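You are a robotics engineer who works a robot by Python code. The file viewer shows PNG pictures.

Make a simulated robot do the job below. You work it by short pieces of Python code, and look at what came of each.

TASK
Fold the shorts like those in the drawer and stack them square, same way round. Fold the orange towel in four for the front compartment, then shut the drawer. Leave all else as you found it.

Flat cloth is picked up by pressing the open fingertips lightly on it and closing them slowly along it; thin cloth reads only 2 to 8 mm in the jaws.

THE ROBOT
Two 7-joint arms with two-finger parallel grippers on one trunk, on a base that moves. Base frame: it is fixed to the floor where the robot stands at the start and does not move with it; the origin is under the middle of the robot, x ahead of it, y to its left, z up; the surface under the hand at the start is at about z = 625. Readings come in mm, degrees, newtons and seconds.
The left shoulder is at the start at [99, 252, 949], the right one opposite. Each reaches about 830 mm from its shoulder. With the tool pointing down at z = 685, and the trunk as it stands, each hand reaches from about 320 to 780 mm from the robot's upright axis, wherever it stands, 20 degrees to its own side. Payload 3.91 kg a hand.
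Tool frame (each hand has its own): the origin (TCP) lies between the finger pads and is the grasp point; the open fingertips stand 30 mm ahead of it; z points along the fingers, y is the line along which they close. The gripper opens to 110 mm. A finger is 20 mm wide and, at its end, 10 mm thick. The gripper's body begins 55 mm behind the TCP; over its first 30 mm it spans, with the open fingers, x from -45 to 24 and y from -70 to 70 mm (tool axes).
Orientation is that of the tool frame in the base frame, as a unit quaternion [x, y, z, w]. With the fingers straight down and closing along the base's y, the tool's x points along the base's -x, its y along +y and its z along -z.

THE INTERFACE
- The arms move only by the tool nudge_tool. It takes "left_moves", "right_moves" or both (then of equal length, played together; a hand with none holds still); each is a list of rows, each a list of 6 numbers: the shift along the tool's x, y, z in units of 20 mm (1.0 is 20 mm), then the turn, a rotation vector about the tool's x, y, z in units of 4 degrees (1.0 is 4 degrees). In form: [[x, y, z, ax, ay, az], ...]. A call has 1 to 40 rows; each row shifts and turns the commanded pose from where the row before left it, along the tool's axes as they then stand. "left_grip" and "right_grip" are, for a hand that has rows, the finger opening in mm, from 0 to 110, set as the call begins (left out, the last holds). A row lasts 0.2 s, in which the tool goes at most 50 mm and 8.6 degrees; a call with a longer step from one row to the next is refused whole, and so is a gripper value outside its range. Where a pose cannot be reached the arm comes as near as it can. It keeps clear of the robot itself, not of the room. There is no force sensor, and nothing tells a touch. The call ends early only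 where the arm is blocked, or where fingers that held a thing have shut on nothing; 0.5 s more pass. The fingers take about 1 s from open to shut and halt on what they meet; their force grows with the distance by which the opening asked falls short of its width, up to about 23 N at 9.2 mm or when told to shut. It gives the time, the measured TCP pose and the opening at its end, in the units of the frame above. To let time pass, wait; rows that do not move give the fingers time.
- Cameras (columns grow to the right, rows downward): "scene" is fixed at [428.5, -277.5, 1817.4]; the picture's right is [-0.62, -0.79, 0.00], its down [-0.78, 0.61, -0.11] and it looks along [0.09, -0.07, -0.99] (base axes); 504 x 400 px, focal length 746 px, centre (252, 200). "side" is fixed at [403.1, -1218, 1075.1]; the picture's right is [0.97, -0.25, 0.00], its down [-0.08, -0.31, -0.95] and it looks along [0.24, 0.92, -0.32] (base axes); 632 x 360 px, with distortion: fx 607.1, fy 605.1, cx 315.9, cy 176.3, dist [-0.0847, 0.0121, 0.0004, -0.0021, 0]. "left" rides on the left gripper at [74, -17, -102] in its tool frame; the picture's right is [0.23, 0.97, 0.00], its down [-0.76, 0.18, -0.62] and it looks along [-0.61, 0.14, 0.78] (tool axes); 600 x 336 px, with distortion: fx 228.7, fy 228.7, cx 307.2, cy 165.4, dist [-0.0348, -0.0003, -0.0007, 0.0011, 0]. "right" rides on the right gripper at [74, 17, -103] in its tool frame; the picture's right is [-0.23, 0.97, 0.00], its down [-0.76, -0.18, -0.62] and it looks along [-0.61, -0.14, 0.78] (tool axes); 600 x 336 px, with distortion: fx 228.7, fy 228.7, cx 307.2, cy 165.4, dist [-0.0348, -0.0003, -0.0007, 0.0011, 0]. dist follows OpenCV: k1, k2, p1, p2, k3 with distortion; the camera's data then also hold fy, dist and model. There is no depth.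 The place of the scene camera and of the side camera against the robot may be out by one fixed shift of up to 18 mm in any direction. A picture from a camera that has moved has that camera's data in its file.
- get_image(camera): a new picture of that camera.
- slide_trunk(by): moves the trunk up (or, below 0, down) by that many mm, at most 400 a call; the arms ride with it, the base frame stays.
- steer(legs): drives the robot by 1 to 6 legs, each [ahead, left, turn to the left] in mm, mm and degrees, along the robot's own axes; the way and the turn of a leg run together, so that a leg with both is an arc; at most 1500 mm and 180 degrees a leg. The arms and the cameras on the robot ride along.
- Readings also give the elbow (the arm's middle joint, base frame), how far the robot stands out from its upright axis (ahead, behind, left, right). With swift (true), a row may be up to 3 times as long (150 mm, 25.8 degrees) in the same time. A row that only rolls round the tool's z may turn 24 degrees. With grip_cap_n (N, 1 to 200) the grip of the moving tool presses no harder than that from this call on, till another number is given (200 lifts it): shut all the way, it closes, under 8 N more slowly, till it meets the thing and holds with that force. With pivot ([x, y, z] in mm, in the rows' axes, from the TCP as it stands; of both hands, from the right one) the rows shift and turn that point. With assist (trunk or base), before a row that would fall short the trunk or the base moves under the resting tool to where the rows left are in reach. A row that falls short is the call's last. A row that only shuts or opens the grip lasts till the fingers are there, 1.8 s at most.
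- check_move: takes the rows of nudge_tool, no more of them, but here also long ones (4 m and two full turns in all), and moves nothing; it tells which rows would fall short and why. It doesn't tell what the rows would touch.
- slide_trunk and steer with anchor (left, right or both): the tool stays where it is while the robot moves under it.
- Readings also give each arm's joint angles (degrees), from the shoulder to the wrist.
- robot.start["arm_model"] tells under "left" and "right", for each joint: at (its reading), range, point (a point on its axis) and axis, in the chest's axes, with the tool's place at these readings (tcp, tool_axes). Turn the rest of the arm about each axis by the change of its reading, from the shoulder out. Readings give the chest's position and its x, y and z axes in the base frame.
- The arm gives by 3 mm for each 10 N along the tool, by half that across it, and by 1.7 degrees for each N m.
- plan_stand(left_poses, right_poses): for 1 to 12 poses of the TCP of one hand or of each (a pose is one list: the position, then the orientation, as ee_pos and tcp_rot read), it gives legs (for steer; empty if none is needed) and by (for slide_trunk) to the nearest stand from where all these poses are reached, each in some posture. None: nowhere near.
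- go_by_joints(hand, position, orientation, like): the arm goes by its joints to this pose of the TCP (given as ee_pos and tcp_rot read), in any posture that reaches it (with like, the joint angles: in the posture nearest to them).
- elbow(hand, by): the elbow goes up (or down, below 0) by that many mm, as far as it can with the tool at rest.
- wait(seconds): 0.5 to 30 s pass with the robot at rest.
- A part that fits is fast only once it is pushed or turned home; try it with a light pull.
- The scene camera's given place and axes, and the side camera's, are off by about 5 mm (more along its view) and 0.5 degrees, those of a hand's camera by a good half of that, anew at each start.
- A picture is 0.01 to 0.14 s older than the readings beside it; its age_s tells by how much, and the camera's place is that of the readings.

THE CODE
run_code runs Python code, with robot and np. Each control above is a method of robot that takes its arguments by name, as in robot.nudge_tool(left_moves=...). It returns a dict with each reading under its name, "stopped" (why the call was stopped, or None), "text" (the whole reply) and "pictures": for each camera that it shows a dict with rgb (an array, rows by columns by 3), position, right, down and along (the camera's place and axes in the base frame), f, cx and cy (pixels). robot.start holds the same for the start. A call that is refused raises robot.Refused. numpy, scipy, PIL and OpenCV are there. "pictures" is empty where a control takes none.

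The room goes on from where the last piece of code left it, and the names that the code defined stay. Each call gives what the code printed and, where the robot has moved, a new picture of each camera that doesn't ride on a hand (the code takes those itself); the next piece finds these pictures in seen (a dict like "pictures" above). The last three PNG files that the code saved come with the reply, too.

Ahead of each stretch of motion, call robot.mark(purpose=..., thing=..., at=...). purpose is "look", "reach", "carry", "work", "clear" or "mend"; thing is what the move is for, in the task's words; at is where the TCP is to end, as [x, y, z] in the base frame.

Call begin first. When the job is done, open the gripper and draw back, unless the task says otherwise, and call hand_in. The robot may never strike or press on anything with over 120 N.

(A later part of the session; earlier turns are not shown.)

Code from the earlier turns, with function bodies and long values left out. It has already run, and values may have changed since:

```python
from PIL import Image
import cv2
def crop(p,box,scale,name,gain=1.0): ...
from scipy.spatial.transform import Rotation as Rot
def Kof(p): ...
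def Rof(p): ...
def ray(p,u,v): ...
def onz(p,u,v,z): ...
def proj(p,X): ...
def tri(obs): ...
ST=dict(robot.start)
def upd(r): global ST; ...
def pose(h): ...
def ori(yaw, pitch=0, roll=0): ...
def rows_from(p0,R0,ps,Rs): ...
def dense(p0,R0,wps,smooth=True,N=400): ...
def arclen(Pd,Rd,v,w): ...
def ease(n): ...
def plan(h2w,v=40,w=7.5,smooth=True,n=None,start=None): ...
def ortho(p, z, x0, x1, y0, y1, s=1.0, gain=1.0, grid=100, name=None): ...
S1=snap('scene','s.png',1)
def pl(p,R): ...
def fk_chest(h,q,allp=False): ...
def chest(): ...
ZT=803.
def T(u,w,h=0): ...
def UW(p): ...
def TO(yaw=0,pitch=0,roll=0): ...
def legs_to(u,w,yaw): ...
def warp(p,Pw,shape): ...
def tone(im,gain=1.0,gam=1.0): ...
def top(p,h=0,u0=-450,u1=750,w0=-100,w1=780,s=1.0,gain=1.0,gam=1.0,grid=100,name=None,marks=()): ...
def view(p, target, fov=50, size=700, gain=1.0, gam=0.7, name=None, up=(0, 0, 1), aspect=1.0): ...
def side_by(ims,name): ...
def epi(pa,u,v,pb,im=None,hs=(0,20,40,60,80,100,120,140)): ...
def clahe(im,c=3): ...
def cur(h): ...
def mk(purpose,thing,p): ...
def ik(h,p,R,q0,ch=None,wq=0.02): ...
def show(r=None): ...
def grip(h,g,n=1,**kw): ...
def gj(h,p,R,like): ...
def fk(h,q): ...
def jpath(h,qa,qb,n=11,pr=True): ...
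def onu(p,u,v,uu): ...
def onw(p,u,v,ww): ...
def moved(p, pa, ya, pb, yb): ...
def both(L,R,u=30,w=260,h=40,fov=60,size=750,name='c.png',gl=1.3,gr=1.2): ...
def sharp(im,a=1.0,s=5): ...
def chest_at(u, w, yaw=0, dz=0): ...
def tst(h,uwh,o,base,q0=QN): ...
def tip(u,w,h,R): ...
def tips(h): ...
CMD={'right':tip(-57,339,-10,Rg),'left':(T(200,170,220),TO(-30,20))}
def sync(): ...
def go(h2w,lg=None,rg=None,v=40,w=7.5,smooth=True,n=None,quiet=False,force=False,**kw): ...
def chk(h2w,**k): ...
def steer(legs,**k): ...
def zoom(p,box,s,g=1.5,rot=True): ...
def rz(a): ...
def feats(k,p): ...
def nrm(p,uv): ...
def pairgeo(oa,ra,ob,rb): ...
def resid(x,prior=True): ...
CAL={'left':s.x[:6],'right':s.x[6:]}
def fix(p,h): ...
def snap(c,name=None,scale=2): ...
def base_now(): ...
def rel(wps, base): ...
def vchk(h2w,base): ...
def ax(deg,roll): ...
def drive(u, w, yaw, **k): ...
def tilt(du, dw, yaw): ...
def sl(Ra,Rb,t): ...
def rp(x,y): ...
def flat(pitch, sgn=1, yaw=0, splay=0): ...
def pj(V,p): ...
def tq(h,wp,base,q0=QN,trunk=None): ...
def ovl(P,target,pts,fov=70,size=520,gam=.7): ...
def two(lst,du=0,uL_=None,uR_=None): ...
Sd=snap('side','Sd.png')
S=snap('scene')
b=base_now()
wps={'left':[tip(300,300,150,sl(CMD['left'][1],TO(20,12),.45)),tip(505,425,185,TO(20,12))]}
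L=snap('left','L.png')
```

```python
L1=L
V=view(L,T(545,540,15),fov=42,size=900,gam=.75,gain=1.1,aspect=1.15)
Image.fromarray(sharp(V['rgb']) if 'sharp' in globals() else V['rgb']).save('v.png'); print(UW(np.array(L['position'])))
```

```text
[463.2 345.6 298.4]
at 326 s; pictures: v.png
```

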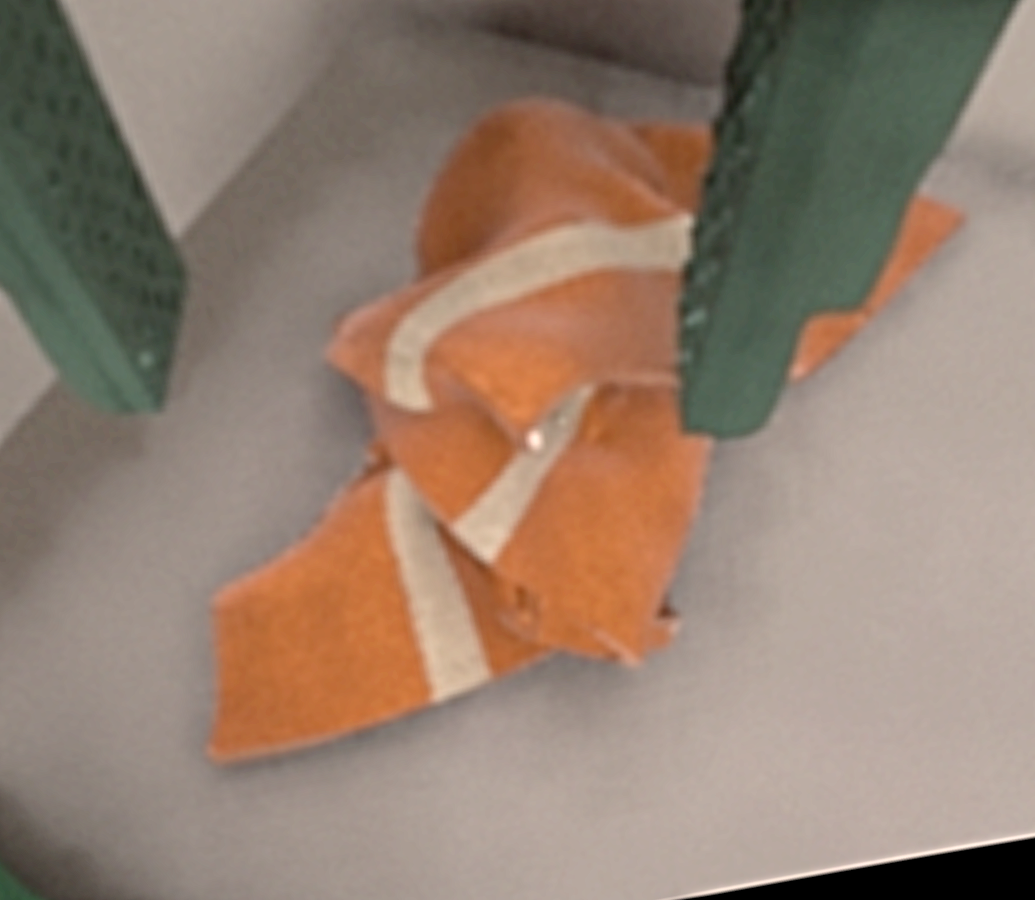

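```python
wps={'left':[tip(540,425,85,TO(5,8))]}
chk(wps); go(wps,lg=90)
L2=snap('left','L.png')
V2=view(L2,T(545,490,15),fov=55,size=800,gam=.75,gain=1.1,aspect=1.3,name='v.png'); print(UW(np.array(L2['position'])))
```

```text
4 rows: every row is in reach
left uwh [539.  421.1 114.4] z [0.01, 0.13, -0.99] y [1.0, -0.09, 0.0] grip 89.8 q [115.0, 56.0, -96.0, 72.0, 89.0, -76.0, 22.0] elb [592.6  93.4 337.1]
right uwh [-16.2 229.8 116.7] z [0.01, 0.42, -0.91] y [-0.02, -0.91, -0.42] grip 32.0 q [124.0, 30.0, -110.0, 133.0, 60.0, -80.0, 18.0] elb [-310.8  188.8  378. ]
t 327.4 base [  79.3 -180.2] 0.5 trunk [-408.0, 107.0] stopped None
off cmd {'left': [-0.6, 0.3, -0.3]}
[519.7 346.1 204. ]
at 327 s; pictures: scene, side, L.png, v.png
```

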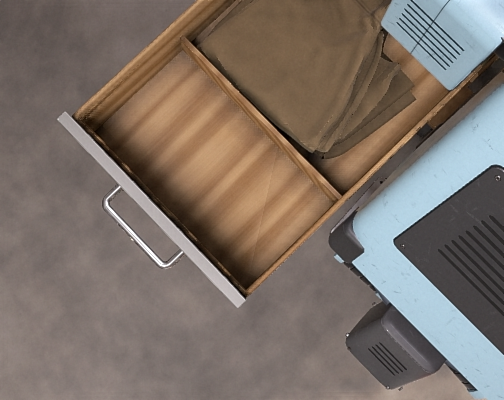

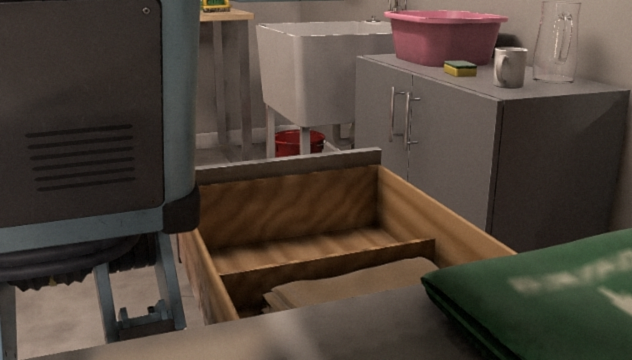

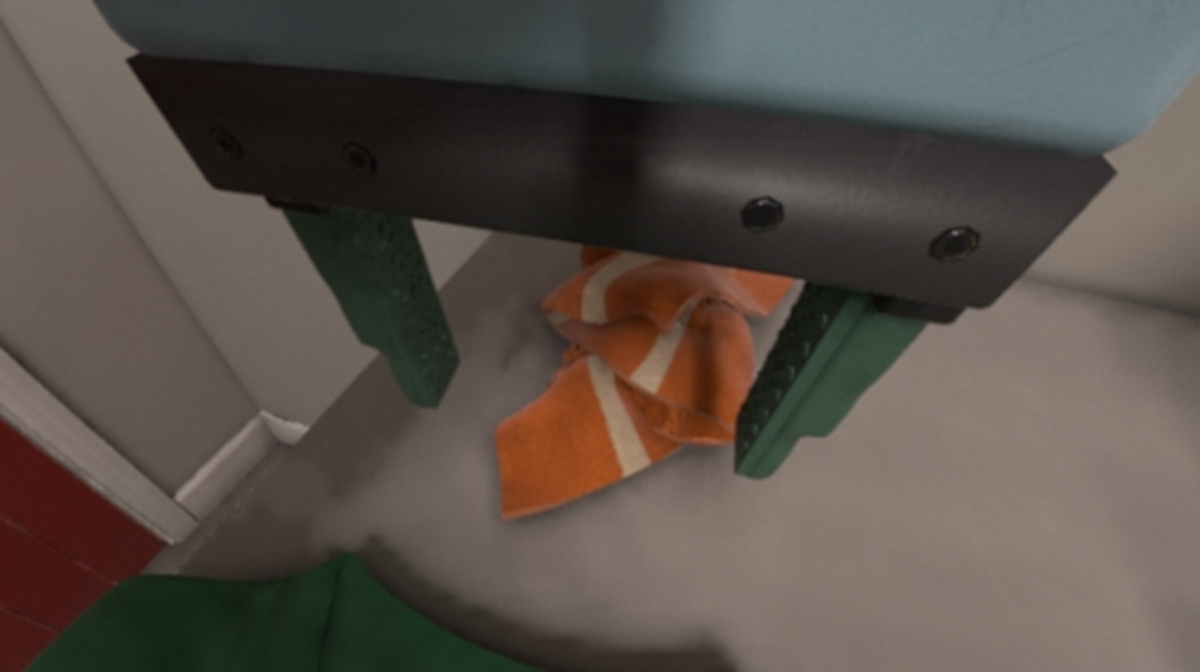

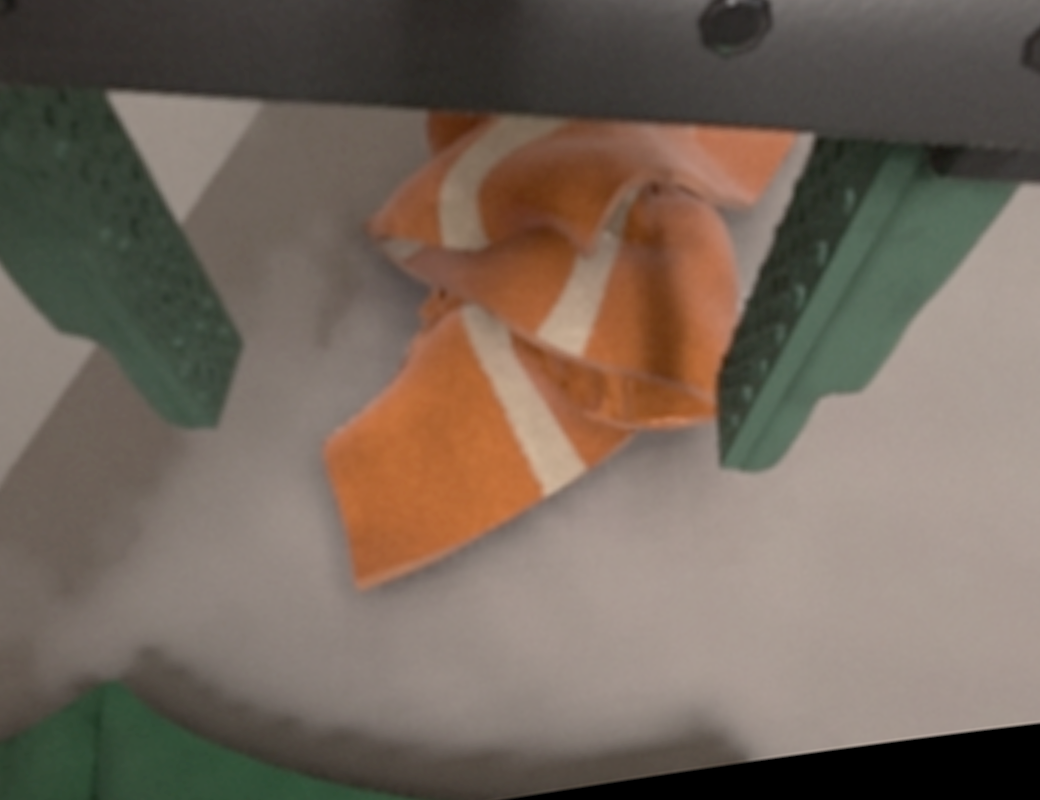

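```python
def t2(a,b,A=None,B=None):
    X,e=tri([(A or V,*a),(B or V2,*b)]); return np.round(UW(X),1).tolist(),e
for nm,a,b in [('A',(211,757),(360,587)),('A2',(216,601),(326,447)),('stripe e1',(434,700),(545,497)),('stripe e2',(491,677),(588,470)),('top stripe1',(453,525),(537,336)),('top stripe2',(494,563),(583,356)),('topcorner?',(640,664),(714,400)),('left tip',(328,355),(370,230)),('stripe top',(388,470),(462,308))]:
    print(nm,t2(a,b))
print(onz(L2,*rp(350,552),ZT+15) , UW(onz(L2,*rp(350,552),ZT+15)))
X,e=tri([(L1,*rp(367,565)),(L2,*rp(350,552))]); print('shirt',UW(X),e)
```

```text
A ([571.7, 416.3, 30.5], [0.9, 0.9])
A2 ([592.9, 453.5, 30.6], [0.8, 0.8])
stripe e1 ([532.0, 454.6, 19.8], [0.5, 0.5])
stripe e2 ([521.5, 466.9, 17.7], [0.6, 0.6])
top stripe1 ([540.7, 488.7, 47.6], [0.9, 0.9])
top stripe2 ([526.8, 482.1, 48.8], [0.4, 0.4])
topcorner? ([487.9, 477.7, 39.3], [3.2, 3.2])
left tip ([604.1, 536.0, 36.1], [0.3, 0.3])
stripe top ([565.1, 500.6, 42.6], [1.3, 1.3])
[  864.5 -1117.9   818. ] [628.5 388.4  15. ]
shirt [610.  381.1  48.3] [0.6, 0.6]
at 327 s; pictures: none, as the robot has not moved
```

```python
for hh in (0,15,30):
    print(hh,'L1',[np.round(UW(onz(L1,*rp(*p),ZT+hh))[:2]).tolist() for p in [(385,449),(440,404),(520,338),(260,548)]],'L2',[np.round(UW(onz(L2,*rp(*p),ZT+hh))[:2]).tolist() for p in [(295,446),(360,378),(460,268),(180,574)]])
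X,e=tri([(L1,*rp(241,548)),(L2,*rp(140,575))]); print('shirt2',UW(X),e)
```

```text
0 L1 [[703.0, 454.0], [703.0, 512.0], [705.0, 623.0], [705.0, 355.0]] L2 [[700.0, 427.0], [698.0, 478.0], [700.0, 600.0], [699.0, 359.0]]
15 L1 [[691.0, 449.0], [691.0, 504.0], [693.0, 609.0], [693.0, 355.0]] L2 [[686.0, 421.0], [685.0, 469.0], [686.0, 581.0], [686.0, 358.0]]
30 L1 [[679.0, 443.0], [679.0, 496.0], [680.0, 595.0], [681.0, 355.0]] L2 [[673.0, 415.0], [672.0, 459.0], [673.0, 562.0], [673.0, 357.0]]
shirt2 [702.3 350.3  14.2] [2.2, 2.2]
at 327 s; pictures: none, as the robot has not moved
```

```python
top(L2,h=35,u0=420,u1=720,w0=330,w1=560,s=3,grid=50,name='t.png',gam=.7)
G=flat(30,1,42); hd=np.array([np.sin(np.radians(42)),np.cos(np.radians(42))])
E=np.array([557.6,429.8])
c0=E+8*hd
wps={'left':[tip(c0[0],c0[1],62,G)]}
chk(wps)
chk({'left':wps['left']+[tip(*(E+12*hd),20,G),tip(*(E+38*hd),20,G)]})
```

```text
10 rows: every row is in reach
11 rows: every row is in reach
at 327 s; pictures: scene, side, t.png
```

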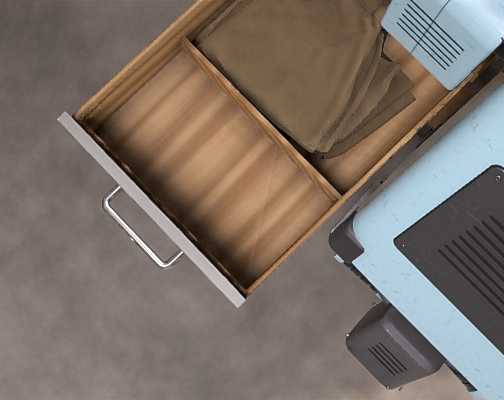

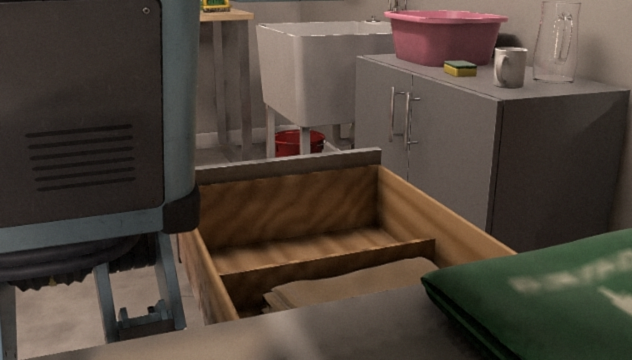

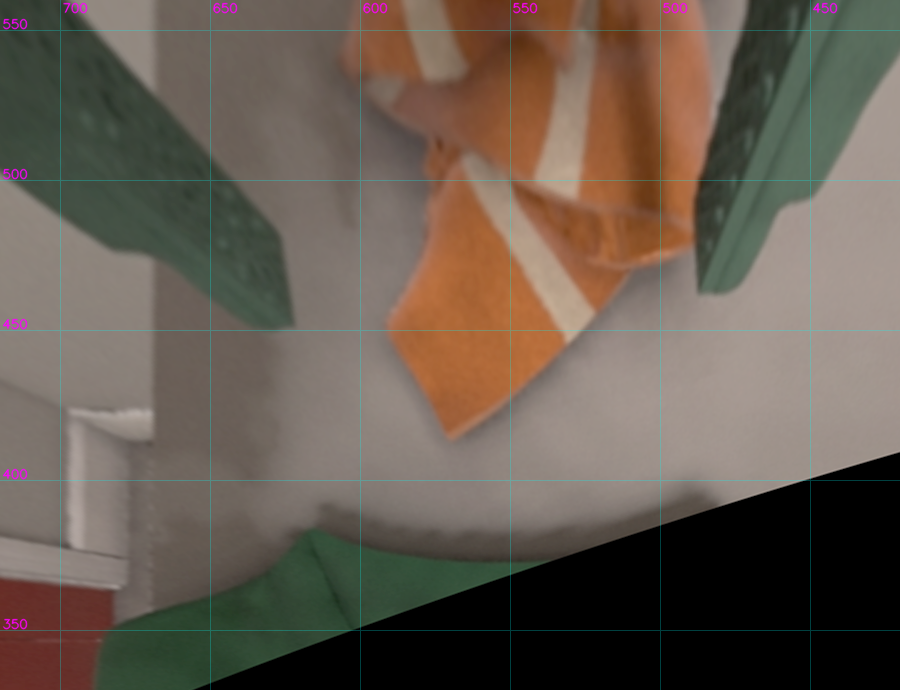

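```python
go(wps,lg=56)
L3=snap('left','L.png')
V3=view(L3,T(560,450,20),fov=65,size=800,gam=.75,gain=1.1,aspect=1.3,name='v.png',up=(0,0,1)); print(UW(np.array(L3['position'])))
```

```text
left uwh [552.5 424.9  87.7] z [0.34, 0.37, -0.87] y [0.58, 0.64, 0.5] grip 55.8 q [117.0, 59.0, -106.0, 88.0, 60.0, -67.0, -9.0] elb [603.2  79.5 336. ]
right uwh [-16.  230.  116.6] z [0.01, 0.42, -0.91] y [-0.02, -0.91, -0.42] grip 32.0 q [124.0, 30.0, -110.0, 134.0, 60.0, -80.0, 18.0] elb [-310.8  189.7  377. ]
t 329.8 base [  79.3 -180.2] 0.5 trunk [-408.0, 107.0] stopped None
off cmd {'left': [-0.4, 0.3, -0.3]}
[558.8 337.2 167.1]
at 330 s; pictures: scene, side, L.png, v.png
```

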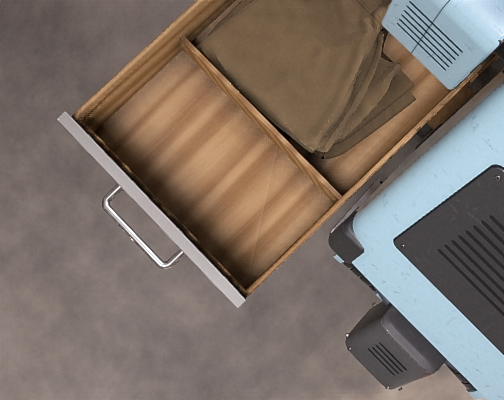

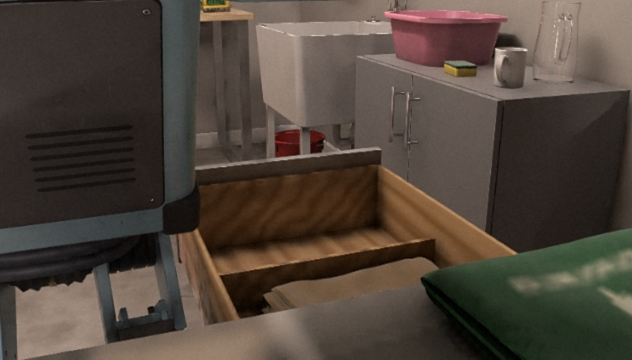

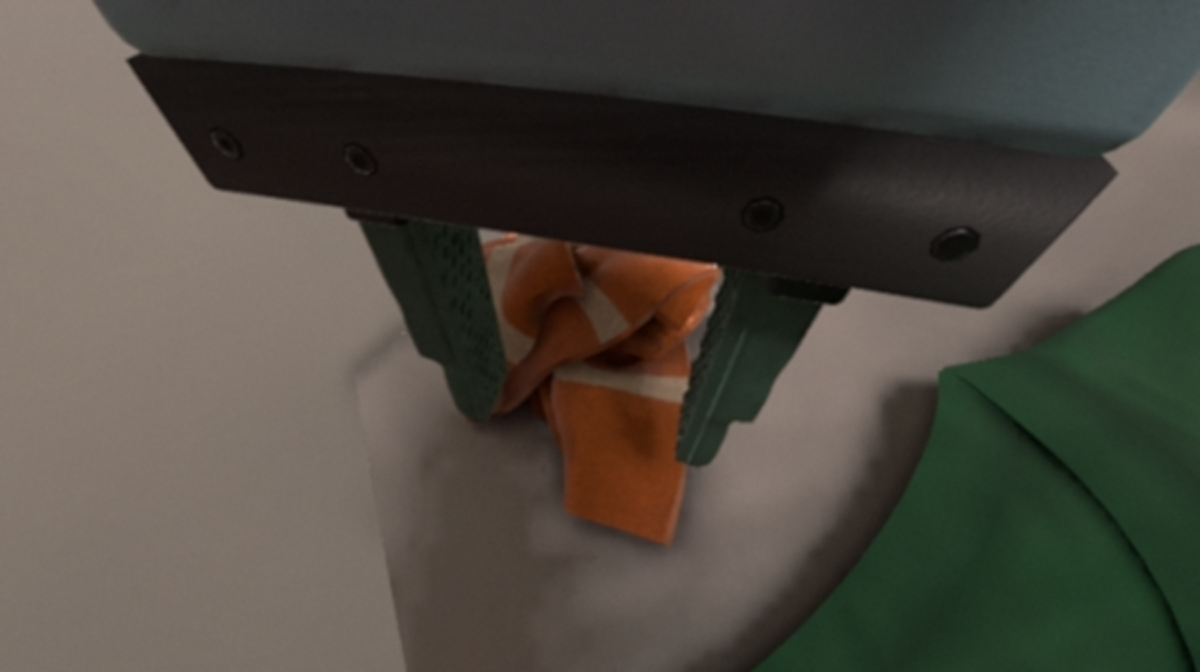

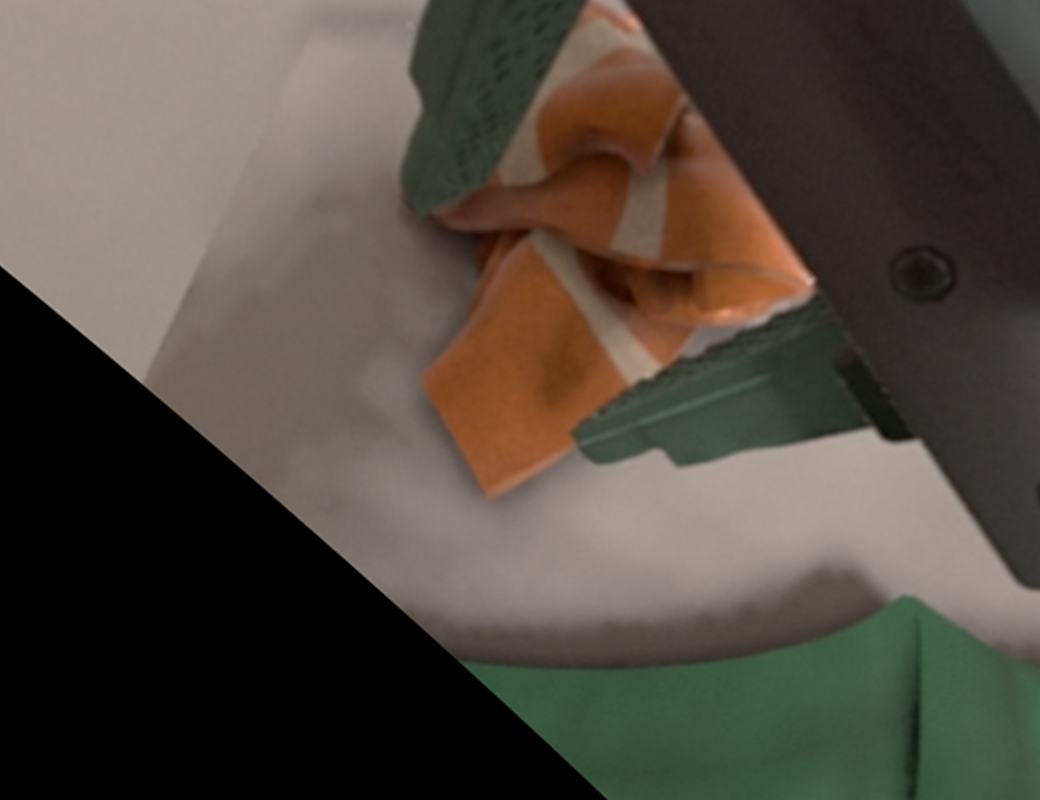

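```python
for nm,a,b,c in [('A',(211,757),(360,587),(491,497)),('A2',(216,601),(326,447),(422,380)),('top stripe1',(453,525),(537,336),(611,248)),('top stripe2',(494,563),(583,356),(661,262)),('stripe top',(388,470),(462,308),(530,237))]:
    for pr in ([(V,*a),(V3,*c)],[(V2,*b),(V3,*c)],[(V,*a),(V2,*b),(V3,*c)]):
        X,e=tri(pr); print(nm,np.round(UW(X),1),e,end=' | ')
    print()
# finger tips as the calibrated camera sees them
p,Rr=pose('left')
im=V3['rgb'].copy()
for sx in(-10,10):
    for sy in(-28,28): cv2.circle(im,pj(V3,p+Rr.apply([sx,sy,30])),3,(255,0,255),-1)
Image.fromarray(im).save('v.png')
```

```text
A [568.5 413.2  34. ] [3.4, 3.4] | A [567.5 410.6  37.3] [2.4, 2.4] | A [568.8 413.3  34.7] [3.0, 1.0, 3.9] | 
A2 [590.2 451.2  31.3] [3.4, 3.4] | A2 [588.4 448.2  34.6] [2.6, 2.6] | A2 [590.4 451.2  32.1] [2.8, 1.2, 4.0] | 
top stripe1 [536.8 483.3  52.9] [3.7, 3.7] | top stripe1 [536.9 475.4  58.4] [2.5, 2.5] | top stripe1 [537.6 483.   53.1] [3.3, 1.6, 4.2] | 
top stripe2 [523.2 476.9  53.2] [3.6, 3.6] | top stripe2 [524.4 469.5  59.1] [2.9, 2.9] | top stripe2 [524.2 476.8  53.7] [2.8, 2.1, 4.5] | 
stripe top [560.4 494.9  47.9] [4.3, 4.3] | stripe top [559.  486.4  53.4] [2.6, 2.6] | stripe top [561.1 494.5  48.1] [3.9, 1.4, 4.7] |
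at 330 s; pictures: v.png
```

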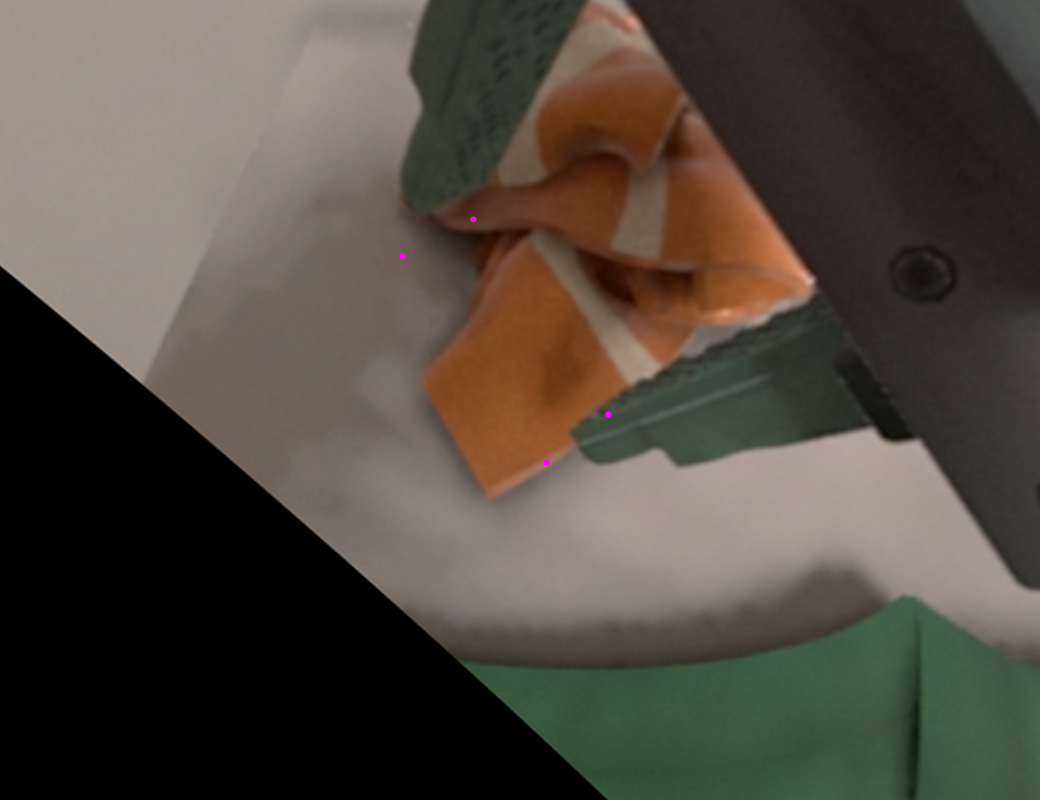

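```python
def unfix(p,h):
    q=dict(p); Rn=Rof(p); x=CAL[h]; R=Rot.from_rotvec(np.radians(x[:3])).as_matrix()@Rn
    q['position']=np.array(p['position'])-x[3:]@R; q['right'],q['down'],q['along']=R; q['fixed']=True; return q
def back(Vv,P,xy):
    o,r=ray(Vv,*xy); return np.ravel(proj(P,o+200*r))[:2]
U1,U2,U3=[unfix(P,'left') for P in (L1,L2,L3)]
pts=[('A',(211,757),(360,587),(491,497)),('A2',(216,601),(326,447),(422,380)),('top stripe1',(453,525),(537,336),(611,248)),('top stripe2',(494,563),(583,356),(661,262)),('stripe top',(388,470),(462,308),(530,237))]
for nm,a,b,c in pts:
    a,b,c=back(V,L1,a),back(V2,L2,b),back(V3,L3,c)
    for pr in ([(U1,*a),(U2,*b)],[(U2,*b),(U3,*c)],[(U1,*a),(U2,*b),(U3,*c)]):
        X,e=tri(pr); print(nm,np.round(UW(X),1),e,end=' | ')
    print()
W3=view(U3,T(560,450,20),fov=65,size=800,gam=.75,gain=1.1,aspect=1.3); im=W3['rgb'].copy()
for sx in(-10,10):
    for sy in(-28,28): cv2.circle(im,pj(W3,p+Rr.apply([sx,sy,30])),3,(255,0,255),-1)
Image.fromarray(im).save('v.png')
```

```text
A [570.3 412.4  10.3] [0.1, 0.1] | A [573.1 416.2   0.2] [0.3, 0.3] | A [572.6 414.4   3.6] [0.4, 0.7, 0.3] | 
A2 [590.2 449.3  17.6] [0.8, 0.8] | A2 [598.6 461.   -0.7] [0.1, 0.1] | A2 [595.8 455.    6.4] [1.7, 1.4, 1.3] | 
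top stripe1 [534.2 484.5  38.9] [0.3, 0.3] | top stripe1 [535.4 490.6  32.6] [0.2, 0.2] | top stripe1 [535.4 487.1  35.4] [0.8, 0.7, 0.8] | 
top stripe2 [519.7 477.7  40.3] [0.8, 0.8] | top stripe2 [520.3 483.8  33.5] [0.4, 0.4] | top stripe2 [520.5 480.4  36.2] [1.0, 1.2, 0.5] | 
stripe top [559.6 496.6  33.8] [0.1, 0.1] | stripe top [562.  504.3  26. ] [0.2, 0.2] | stripe top [561.4 499.8  29.6] [0.7, 0.9, 0.7] |
at 330 s; pictures: v.png
```

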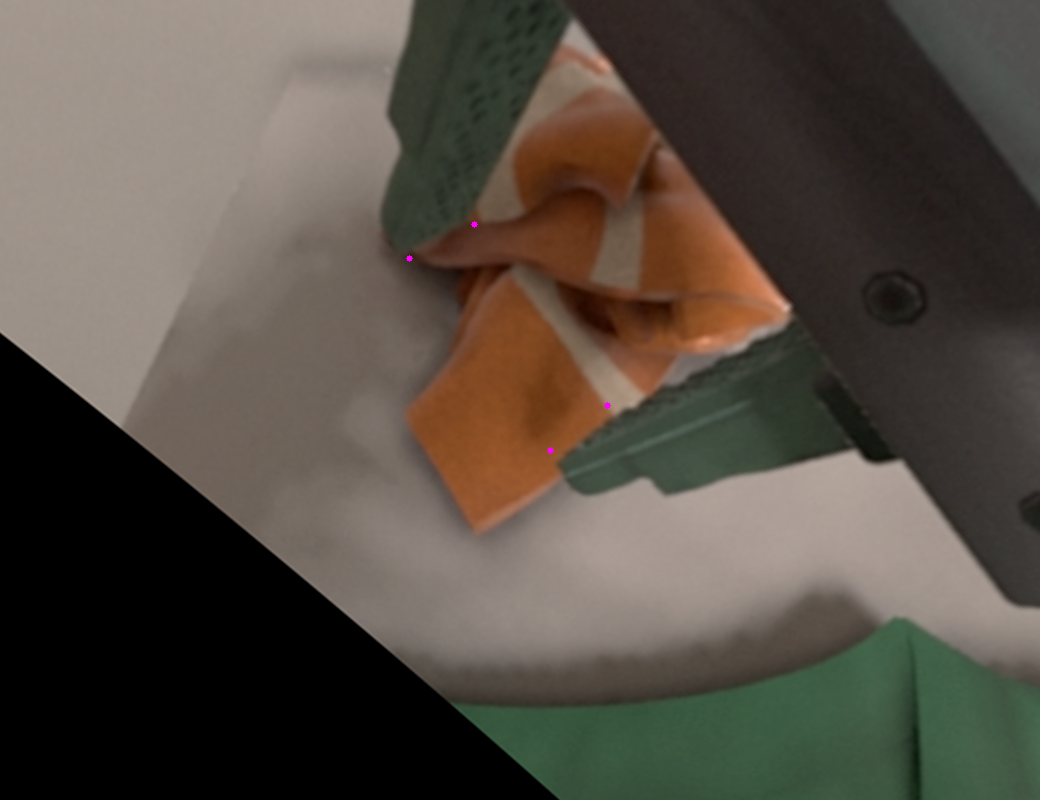

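```python
CAL['left']=np.zeros(6)
G=flat(39,1,43); hd=np.array([np.sin(np.radians(43)),np.cos(np.radians(43))]); E=np.array([566.3,421.7])
go({'left':[tip(*(E+4*hd),34,G),tip(*(E+6*hd),13,G)]},lg=40,v=15,n=6)
L=snap('left','L.png')
```

```text
left uwh [554.3 414.6  47.2] z [0.42, 0.46, -0.78] y [0.53, 0.57, 0.63] grip 36.8 q [111.0, 59.0, -108.0, 92.0, 44.0, -64.0, 4.0] elb [604.5  75.6 314.9]
right uwh [-16.8 228.8 116. ] z [0.01, 0.42, -0.91] y [-0.02, -0.91, -0.42] grip 32.0 q [124.0, 30.0, -110.0, 133.0, 60.0, -80.0, 18.0] elb [-310.8  189.7  377. ]
t 331.4 base [  79.3 -180.1] 0.5 trunk [-408.0, 107.0] stopped None
off cmd {'left': [-3.2, 2.4, 10.9]}
at 331 s; pictures: scene, side, L.png
```

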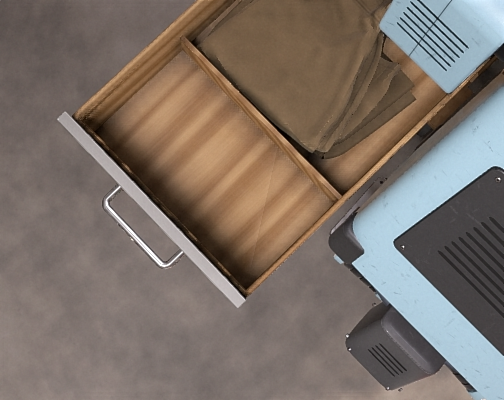

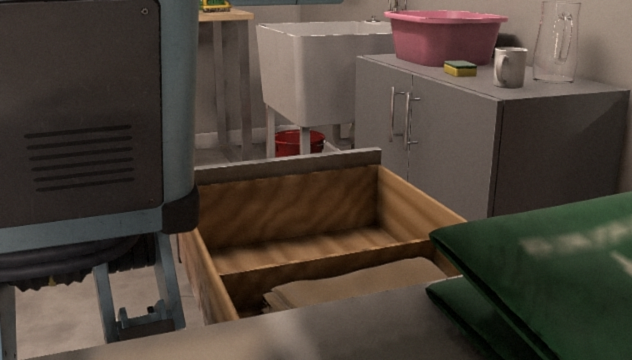

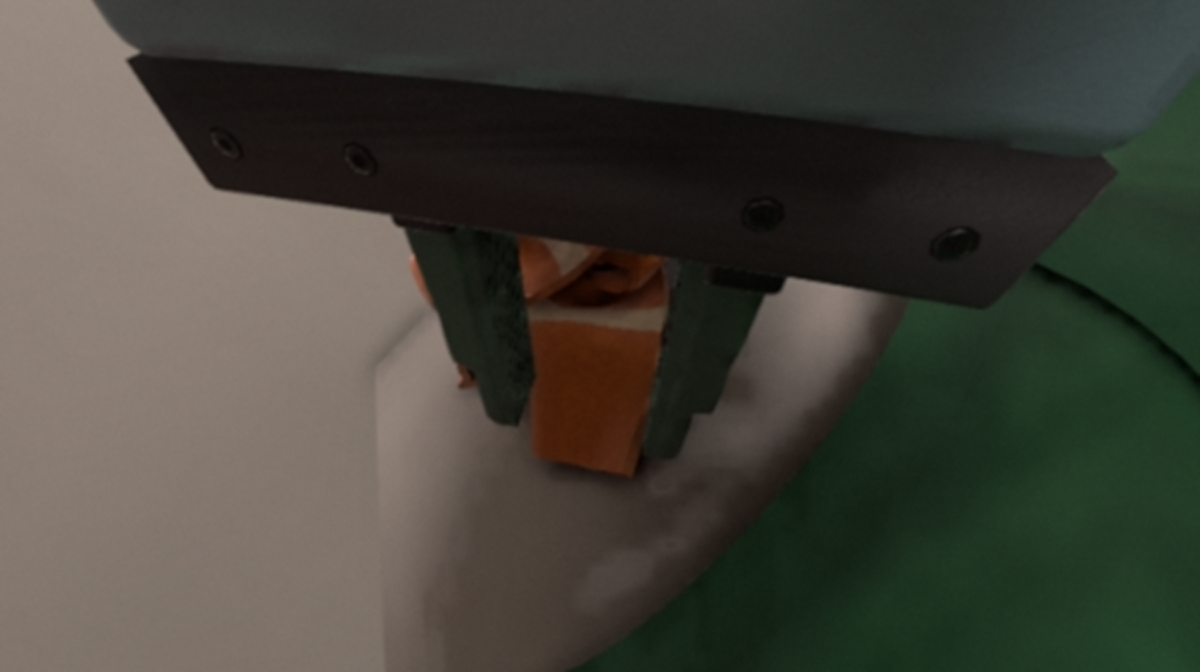

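```python
Sd0=snap('side','Sd0.png')
mk('mend','orange towel',tip(*(E+6*hd),45,flat(15,1,43))[0])
go({'left':[tip(*(E+6*hd),36,flat(34,1,43)),tip(*(E+6*hd),45,flat(15,1,43))]},v=12,w=5)
L=snap('left','L.png'); Sd1=snap('side','Sd.png')
```

```text
left uwh [564.5 420.5  73.6] z [0.17, 0.19, -0.97] y [0.66, 0.71, 0.26] grip 39.8 q [115.0, 56.0, -103.0, 75.0, 79.0, -69.0, -25.0] elb [593.8  91.4 329.9]
right uwh [-15.9 229.8 116.7] z [0.01, 0.42, -0.91] y [-0.02, -0.91, -0.42] grip 32.0 q [125.0, 30.0, -110.0, 134.0, 60.0, -80.0, 18.0] elb [-310.8  189.7  377. ]
t 334.3 base [  79.3 -180.2] 0.5 trunk [-408.0, 107.0] stopped None
off cmd {'left': [-0.6, 0.1, -0.4]}
at 334 s; pictures: scene, side, Sd0.png, L.png, Sd.png
```

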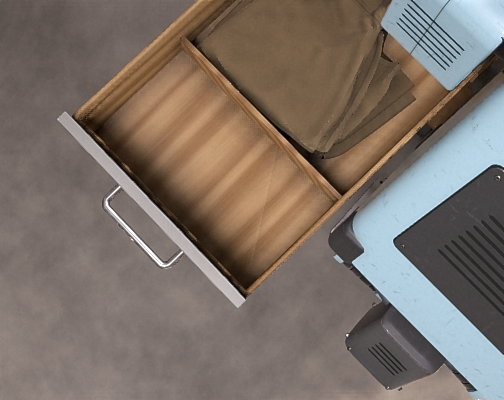

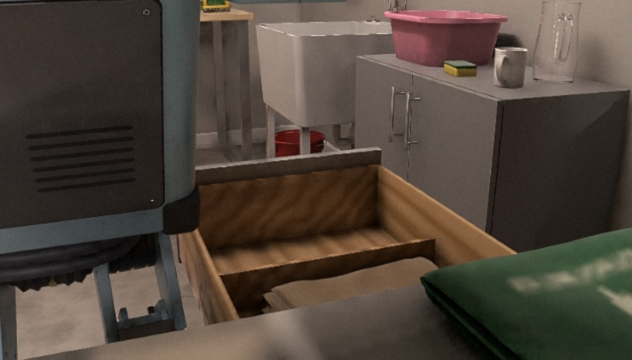

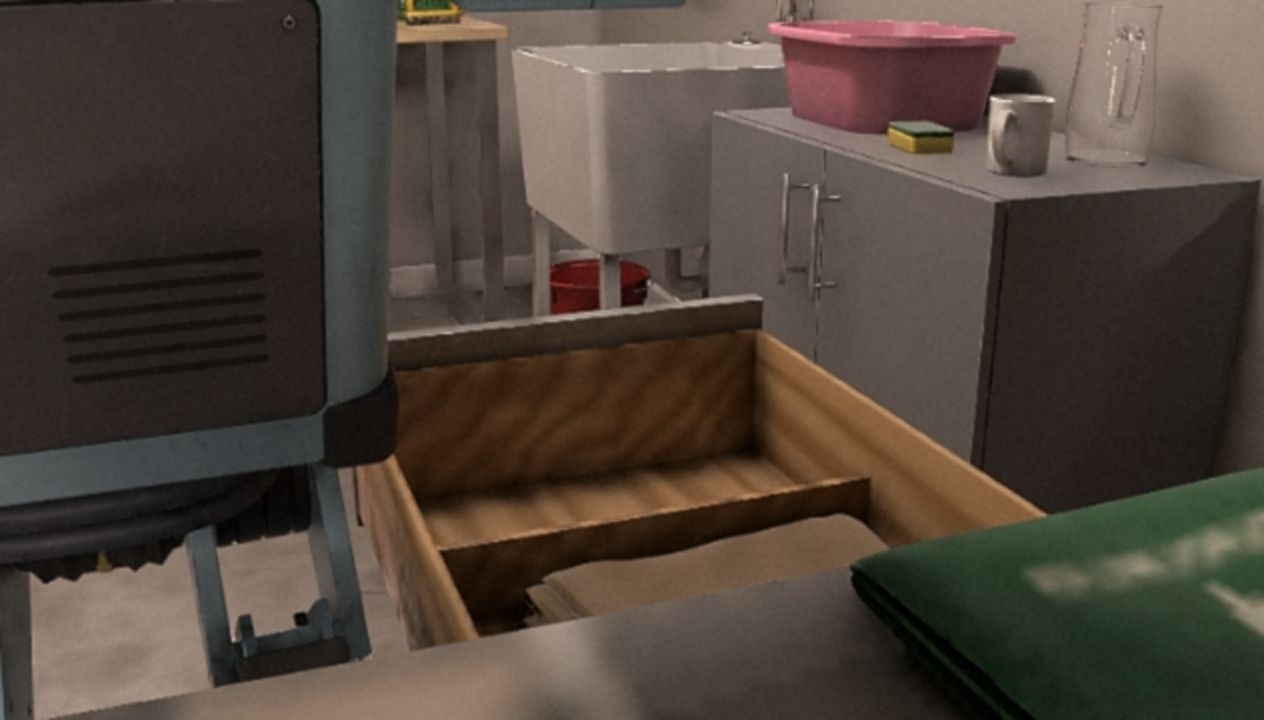

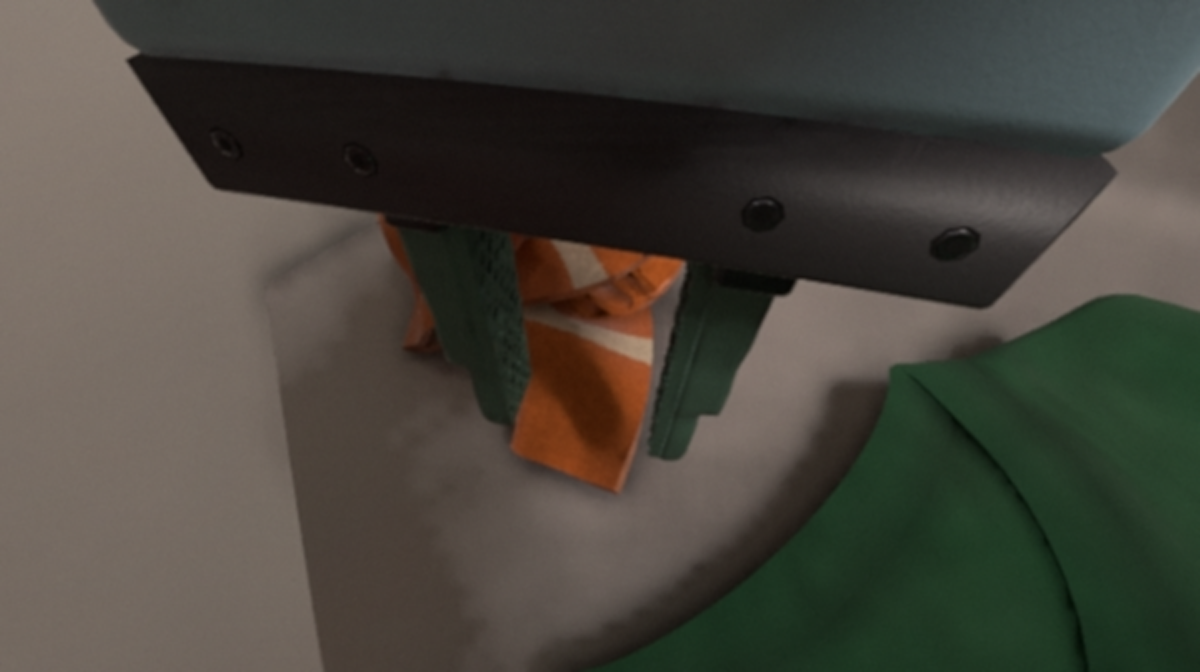

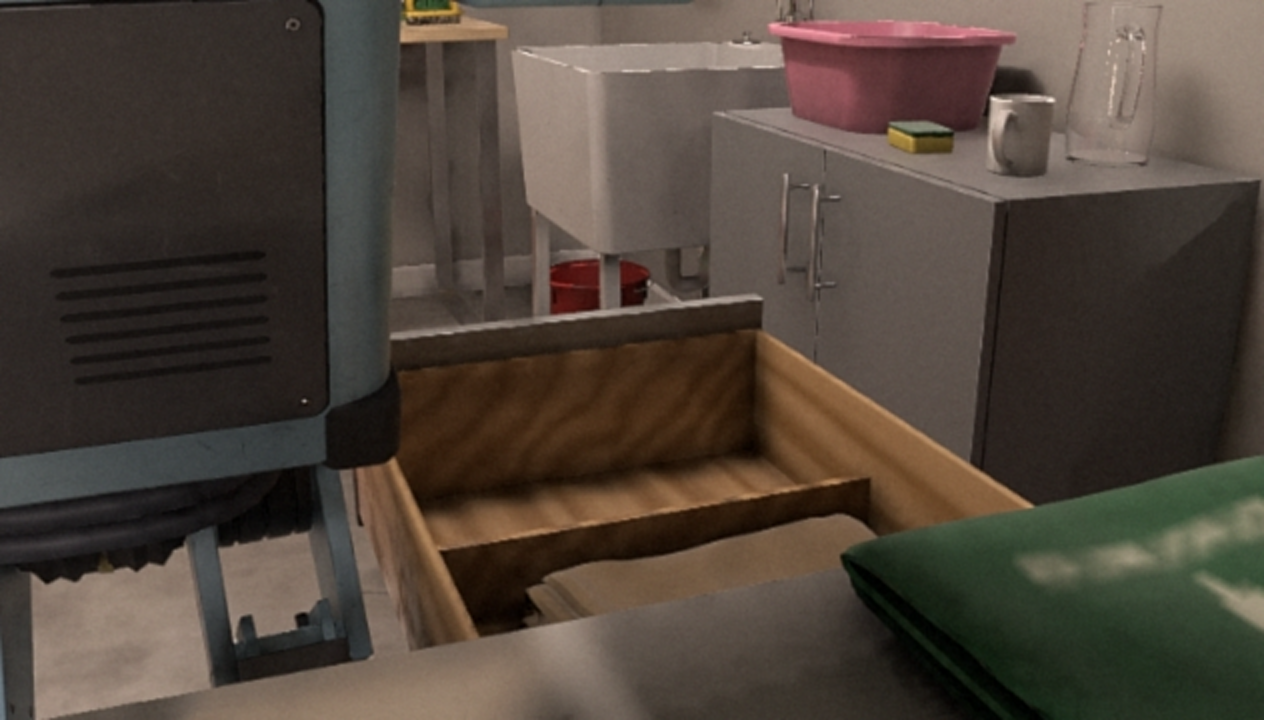

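```python
G=flat(15,1,43)
mk('reach','orange towel',tip(*(E+11*hd),2,G)[0])
go({'left':[tip(*(E+11*hd),2,G)]},v=12,n=5)
L=snap('left','L.png')
```

```text
left uwh [568.3 424.3  31.8] z [0.17, 0.19, -0.97] y [0.66, 0.71, 0.26] grip 39.8 q [110.0, 54.0, -103.0, 70.0, 79.0, -64.0, -26.0] elb [586.   98.5 311. ]
right uwh [-16.  229.6 116.7] z [0.01, 0.42, -0.91] y [-0.02, -0.91, -0.42] grip 32.0 q [125.0, 30.0, -110.0, 134.0, 60.0, -80.0, 18.0] elb [-310.8  189.7  377. ]
t 335.7 base [  79.3 -180.2] 0.5 trunk [-408.0, 107.0] stopped None
off cmd {'left': [-0.2, 0.2, 0.8]}
at 336 s; pictures: scene, side, L.png
```

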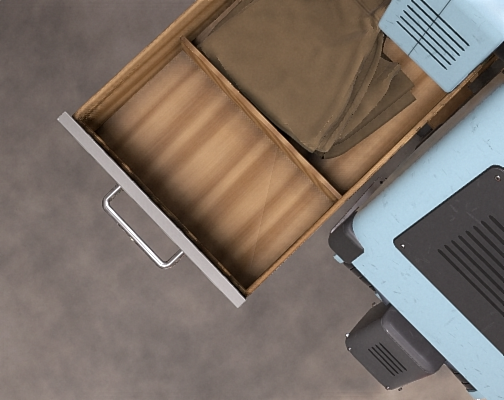

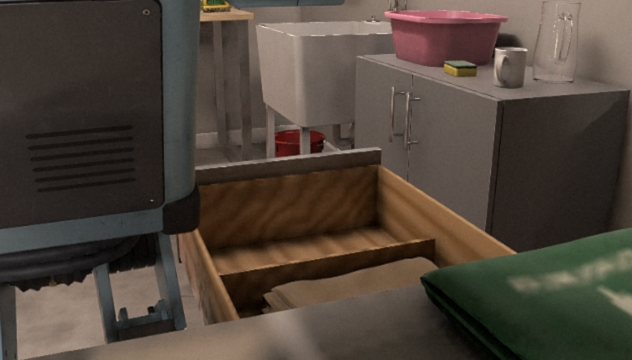

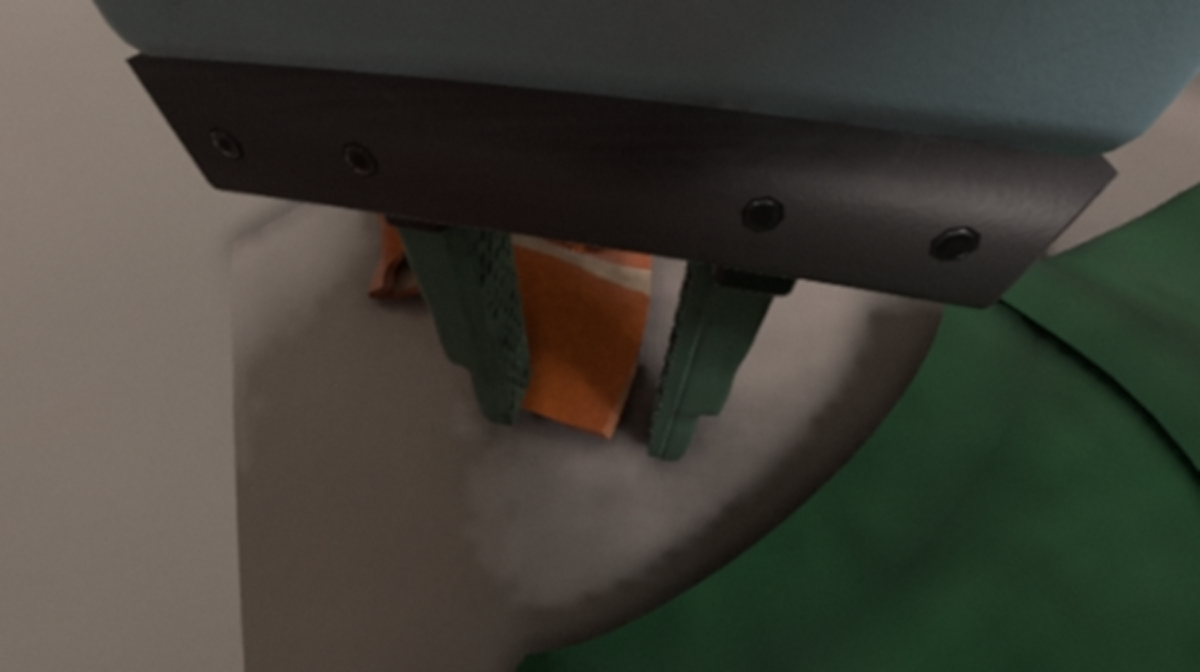

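```python
G=flat(4,1,43); lat=np.array([-hd[1],hd[0]])
C=E+17*hd+5*lat
go({'left':[tip(*C,-4.5,G)]},v=8,w=4,n=4)
L=snap('left','L0.png')
go({'left':[tip(*(C+2*hd),-5.5,G)]},lg=18,n=3,quiet=True)
L=snap('left','L1.png')
```

```text
left uwh [572.  436.3  27. ] z [0.05, 0.05, -1.0] y [0.68, 0.73, 0.07] grip 40.0 q [107.0, 46.0, -99.0, 51.0, 92.0, -71.0, -42.0] elb [554.6 129.9 297.9]
right uwh [-16.1 229.5 116.6] z [0.01, 0.42, -0.91] y [-0.02, -0.91, -0.42] grip 32.0 q [125.0, 30.0, -110.0, 134.0, 60.0, -80.0, 18.0] elb [-310.8  189.7  377. ]
t 336.9 base [  79.3 -180.2] 0.5 trunk [-408.0, 107.0] stopped None
off cmd {'left': [-0.8, 0.3, 1.6]}
at 338 s; pictures: scene, side, L0.png, L1.png
```

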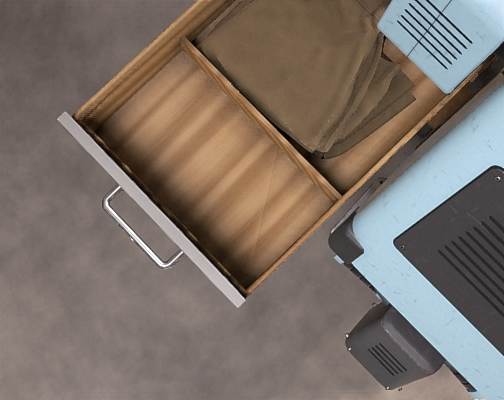

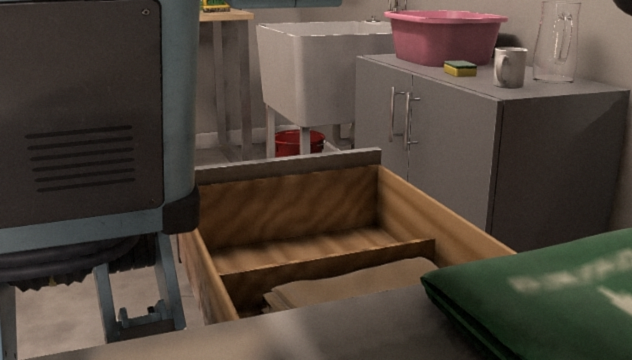

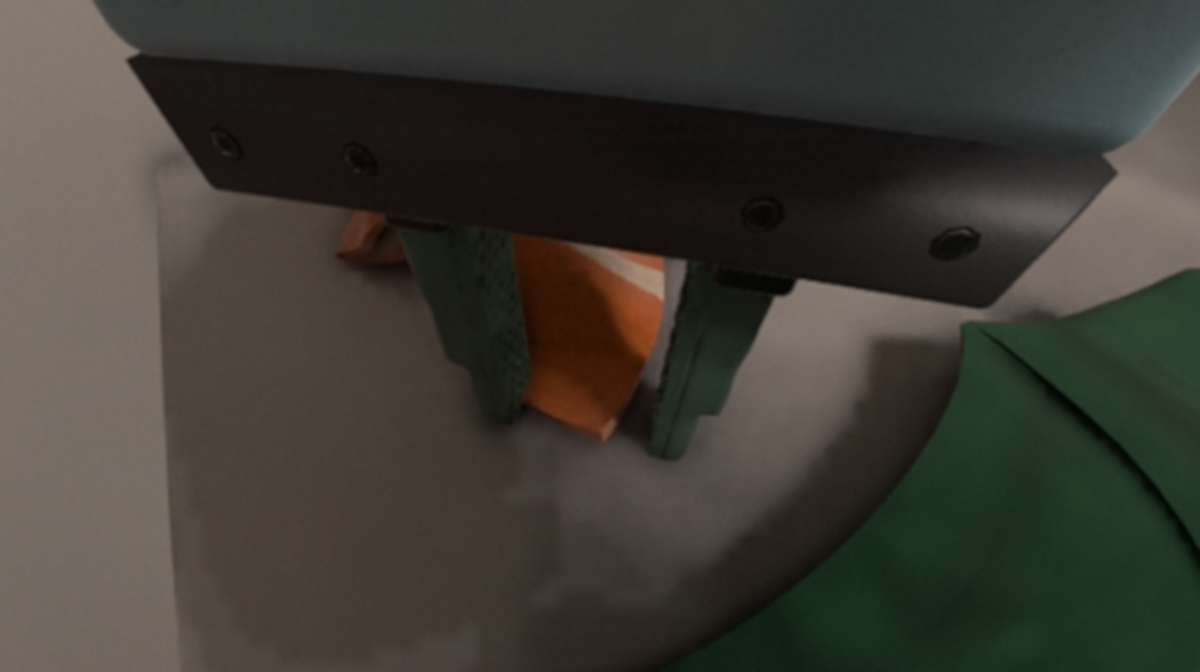

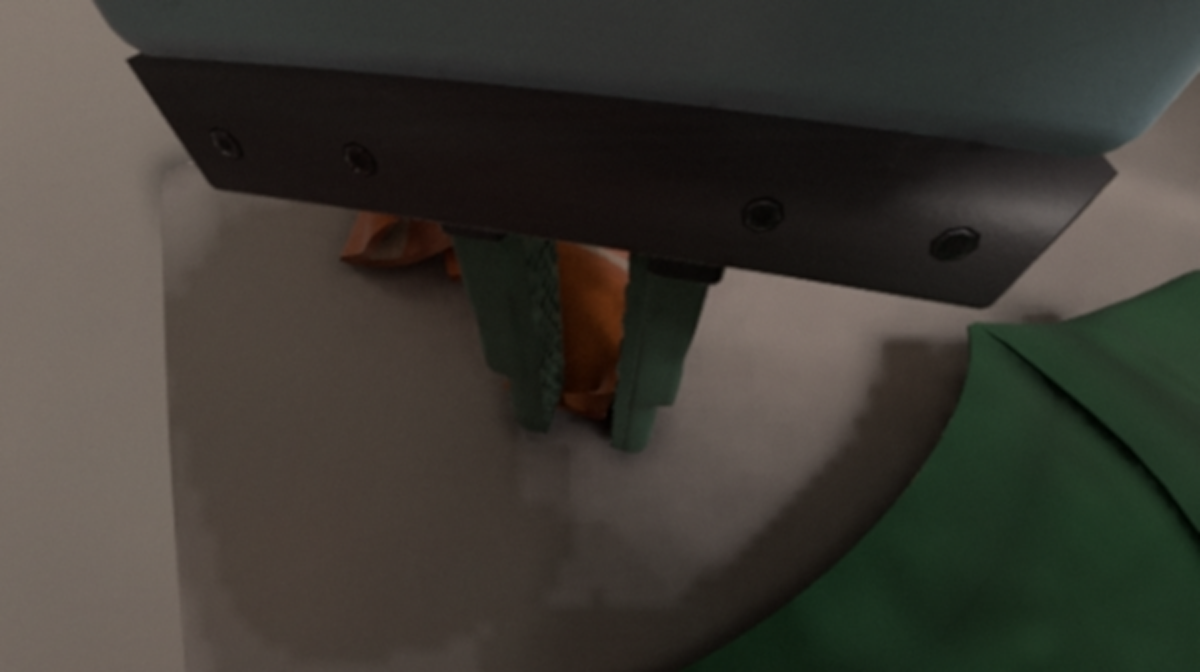

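```python
crop_=cv2.resize(np.ascontiguousarray(L['rgb'][::-1,::-1][110:240,220:380]),None,fx=5,fy=5,interpolation=cv2.INTER_CUBIC); Image.fromarray(tone(crop_,1.3,.6)).save('c.png')
grip('left',0)
mk('carry','orange towel',T(100,250,420))
go({'left':[tip(*(C+2*hd),45,G)]},v=15)
L=snap('left','L.png')
```

```text
grip [4.5] None
left uwh [574.4 437.8  74.9] z [0.04, 0.05, -1.0] y [0.68, 0.73, 0.07] grip 4.0 q [113.0, 48.0, -100.0, 54.0, 93.0, -76.0, -41.0] elb [563.3 124.6 321.8]
right uwh [-15.9 229.8 116.6] z [0.01, 0.42, -0.91] y [-0.02, -0.91, -0.42] grip 32.0 q [125.0, 30.0, -110.0, 134.0, 60.0, -80.0, 18.0] elb [-310.8  189.7  377. ]
t 340.5 base [  79.3 -180.2] 0.5 trunk [-408.0, 107.0] stopped None
off cmd {'left': [0.2, 0.3, -0.0]}
at 341 s; pictures: scene, side, c.png, L.png
```

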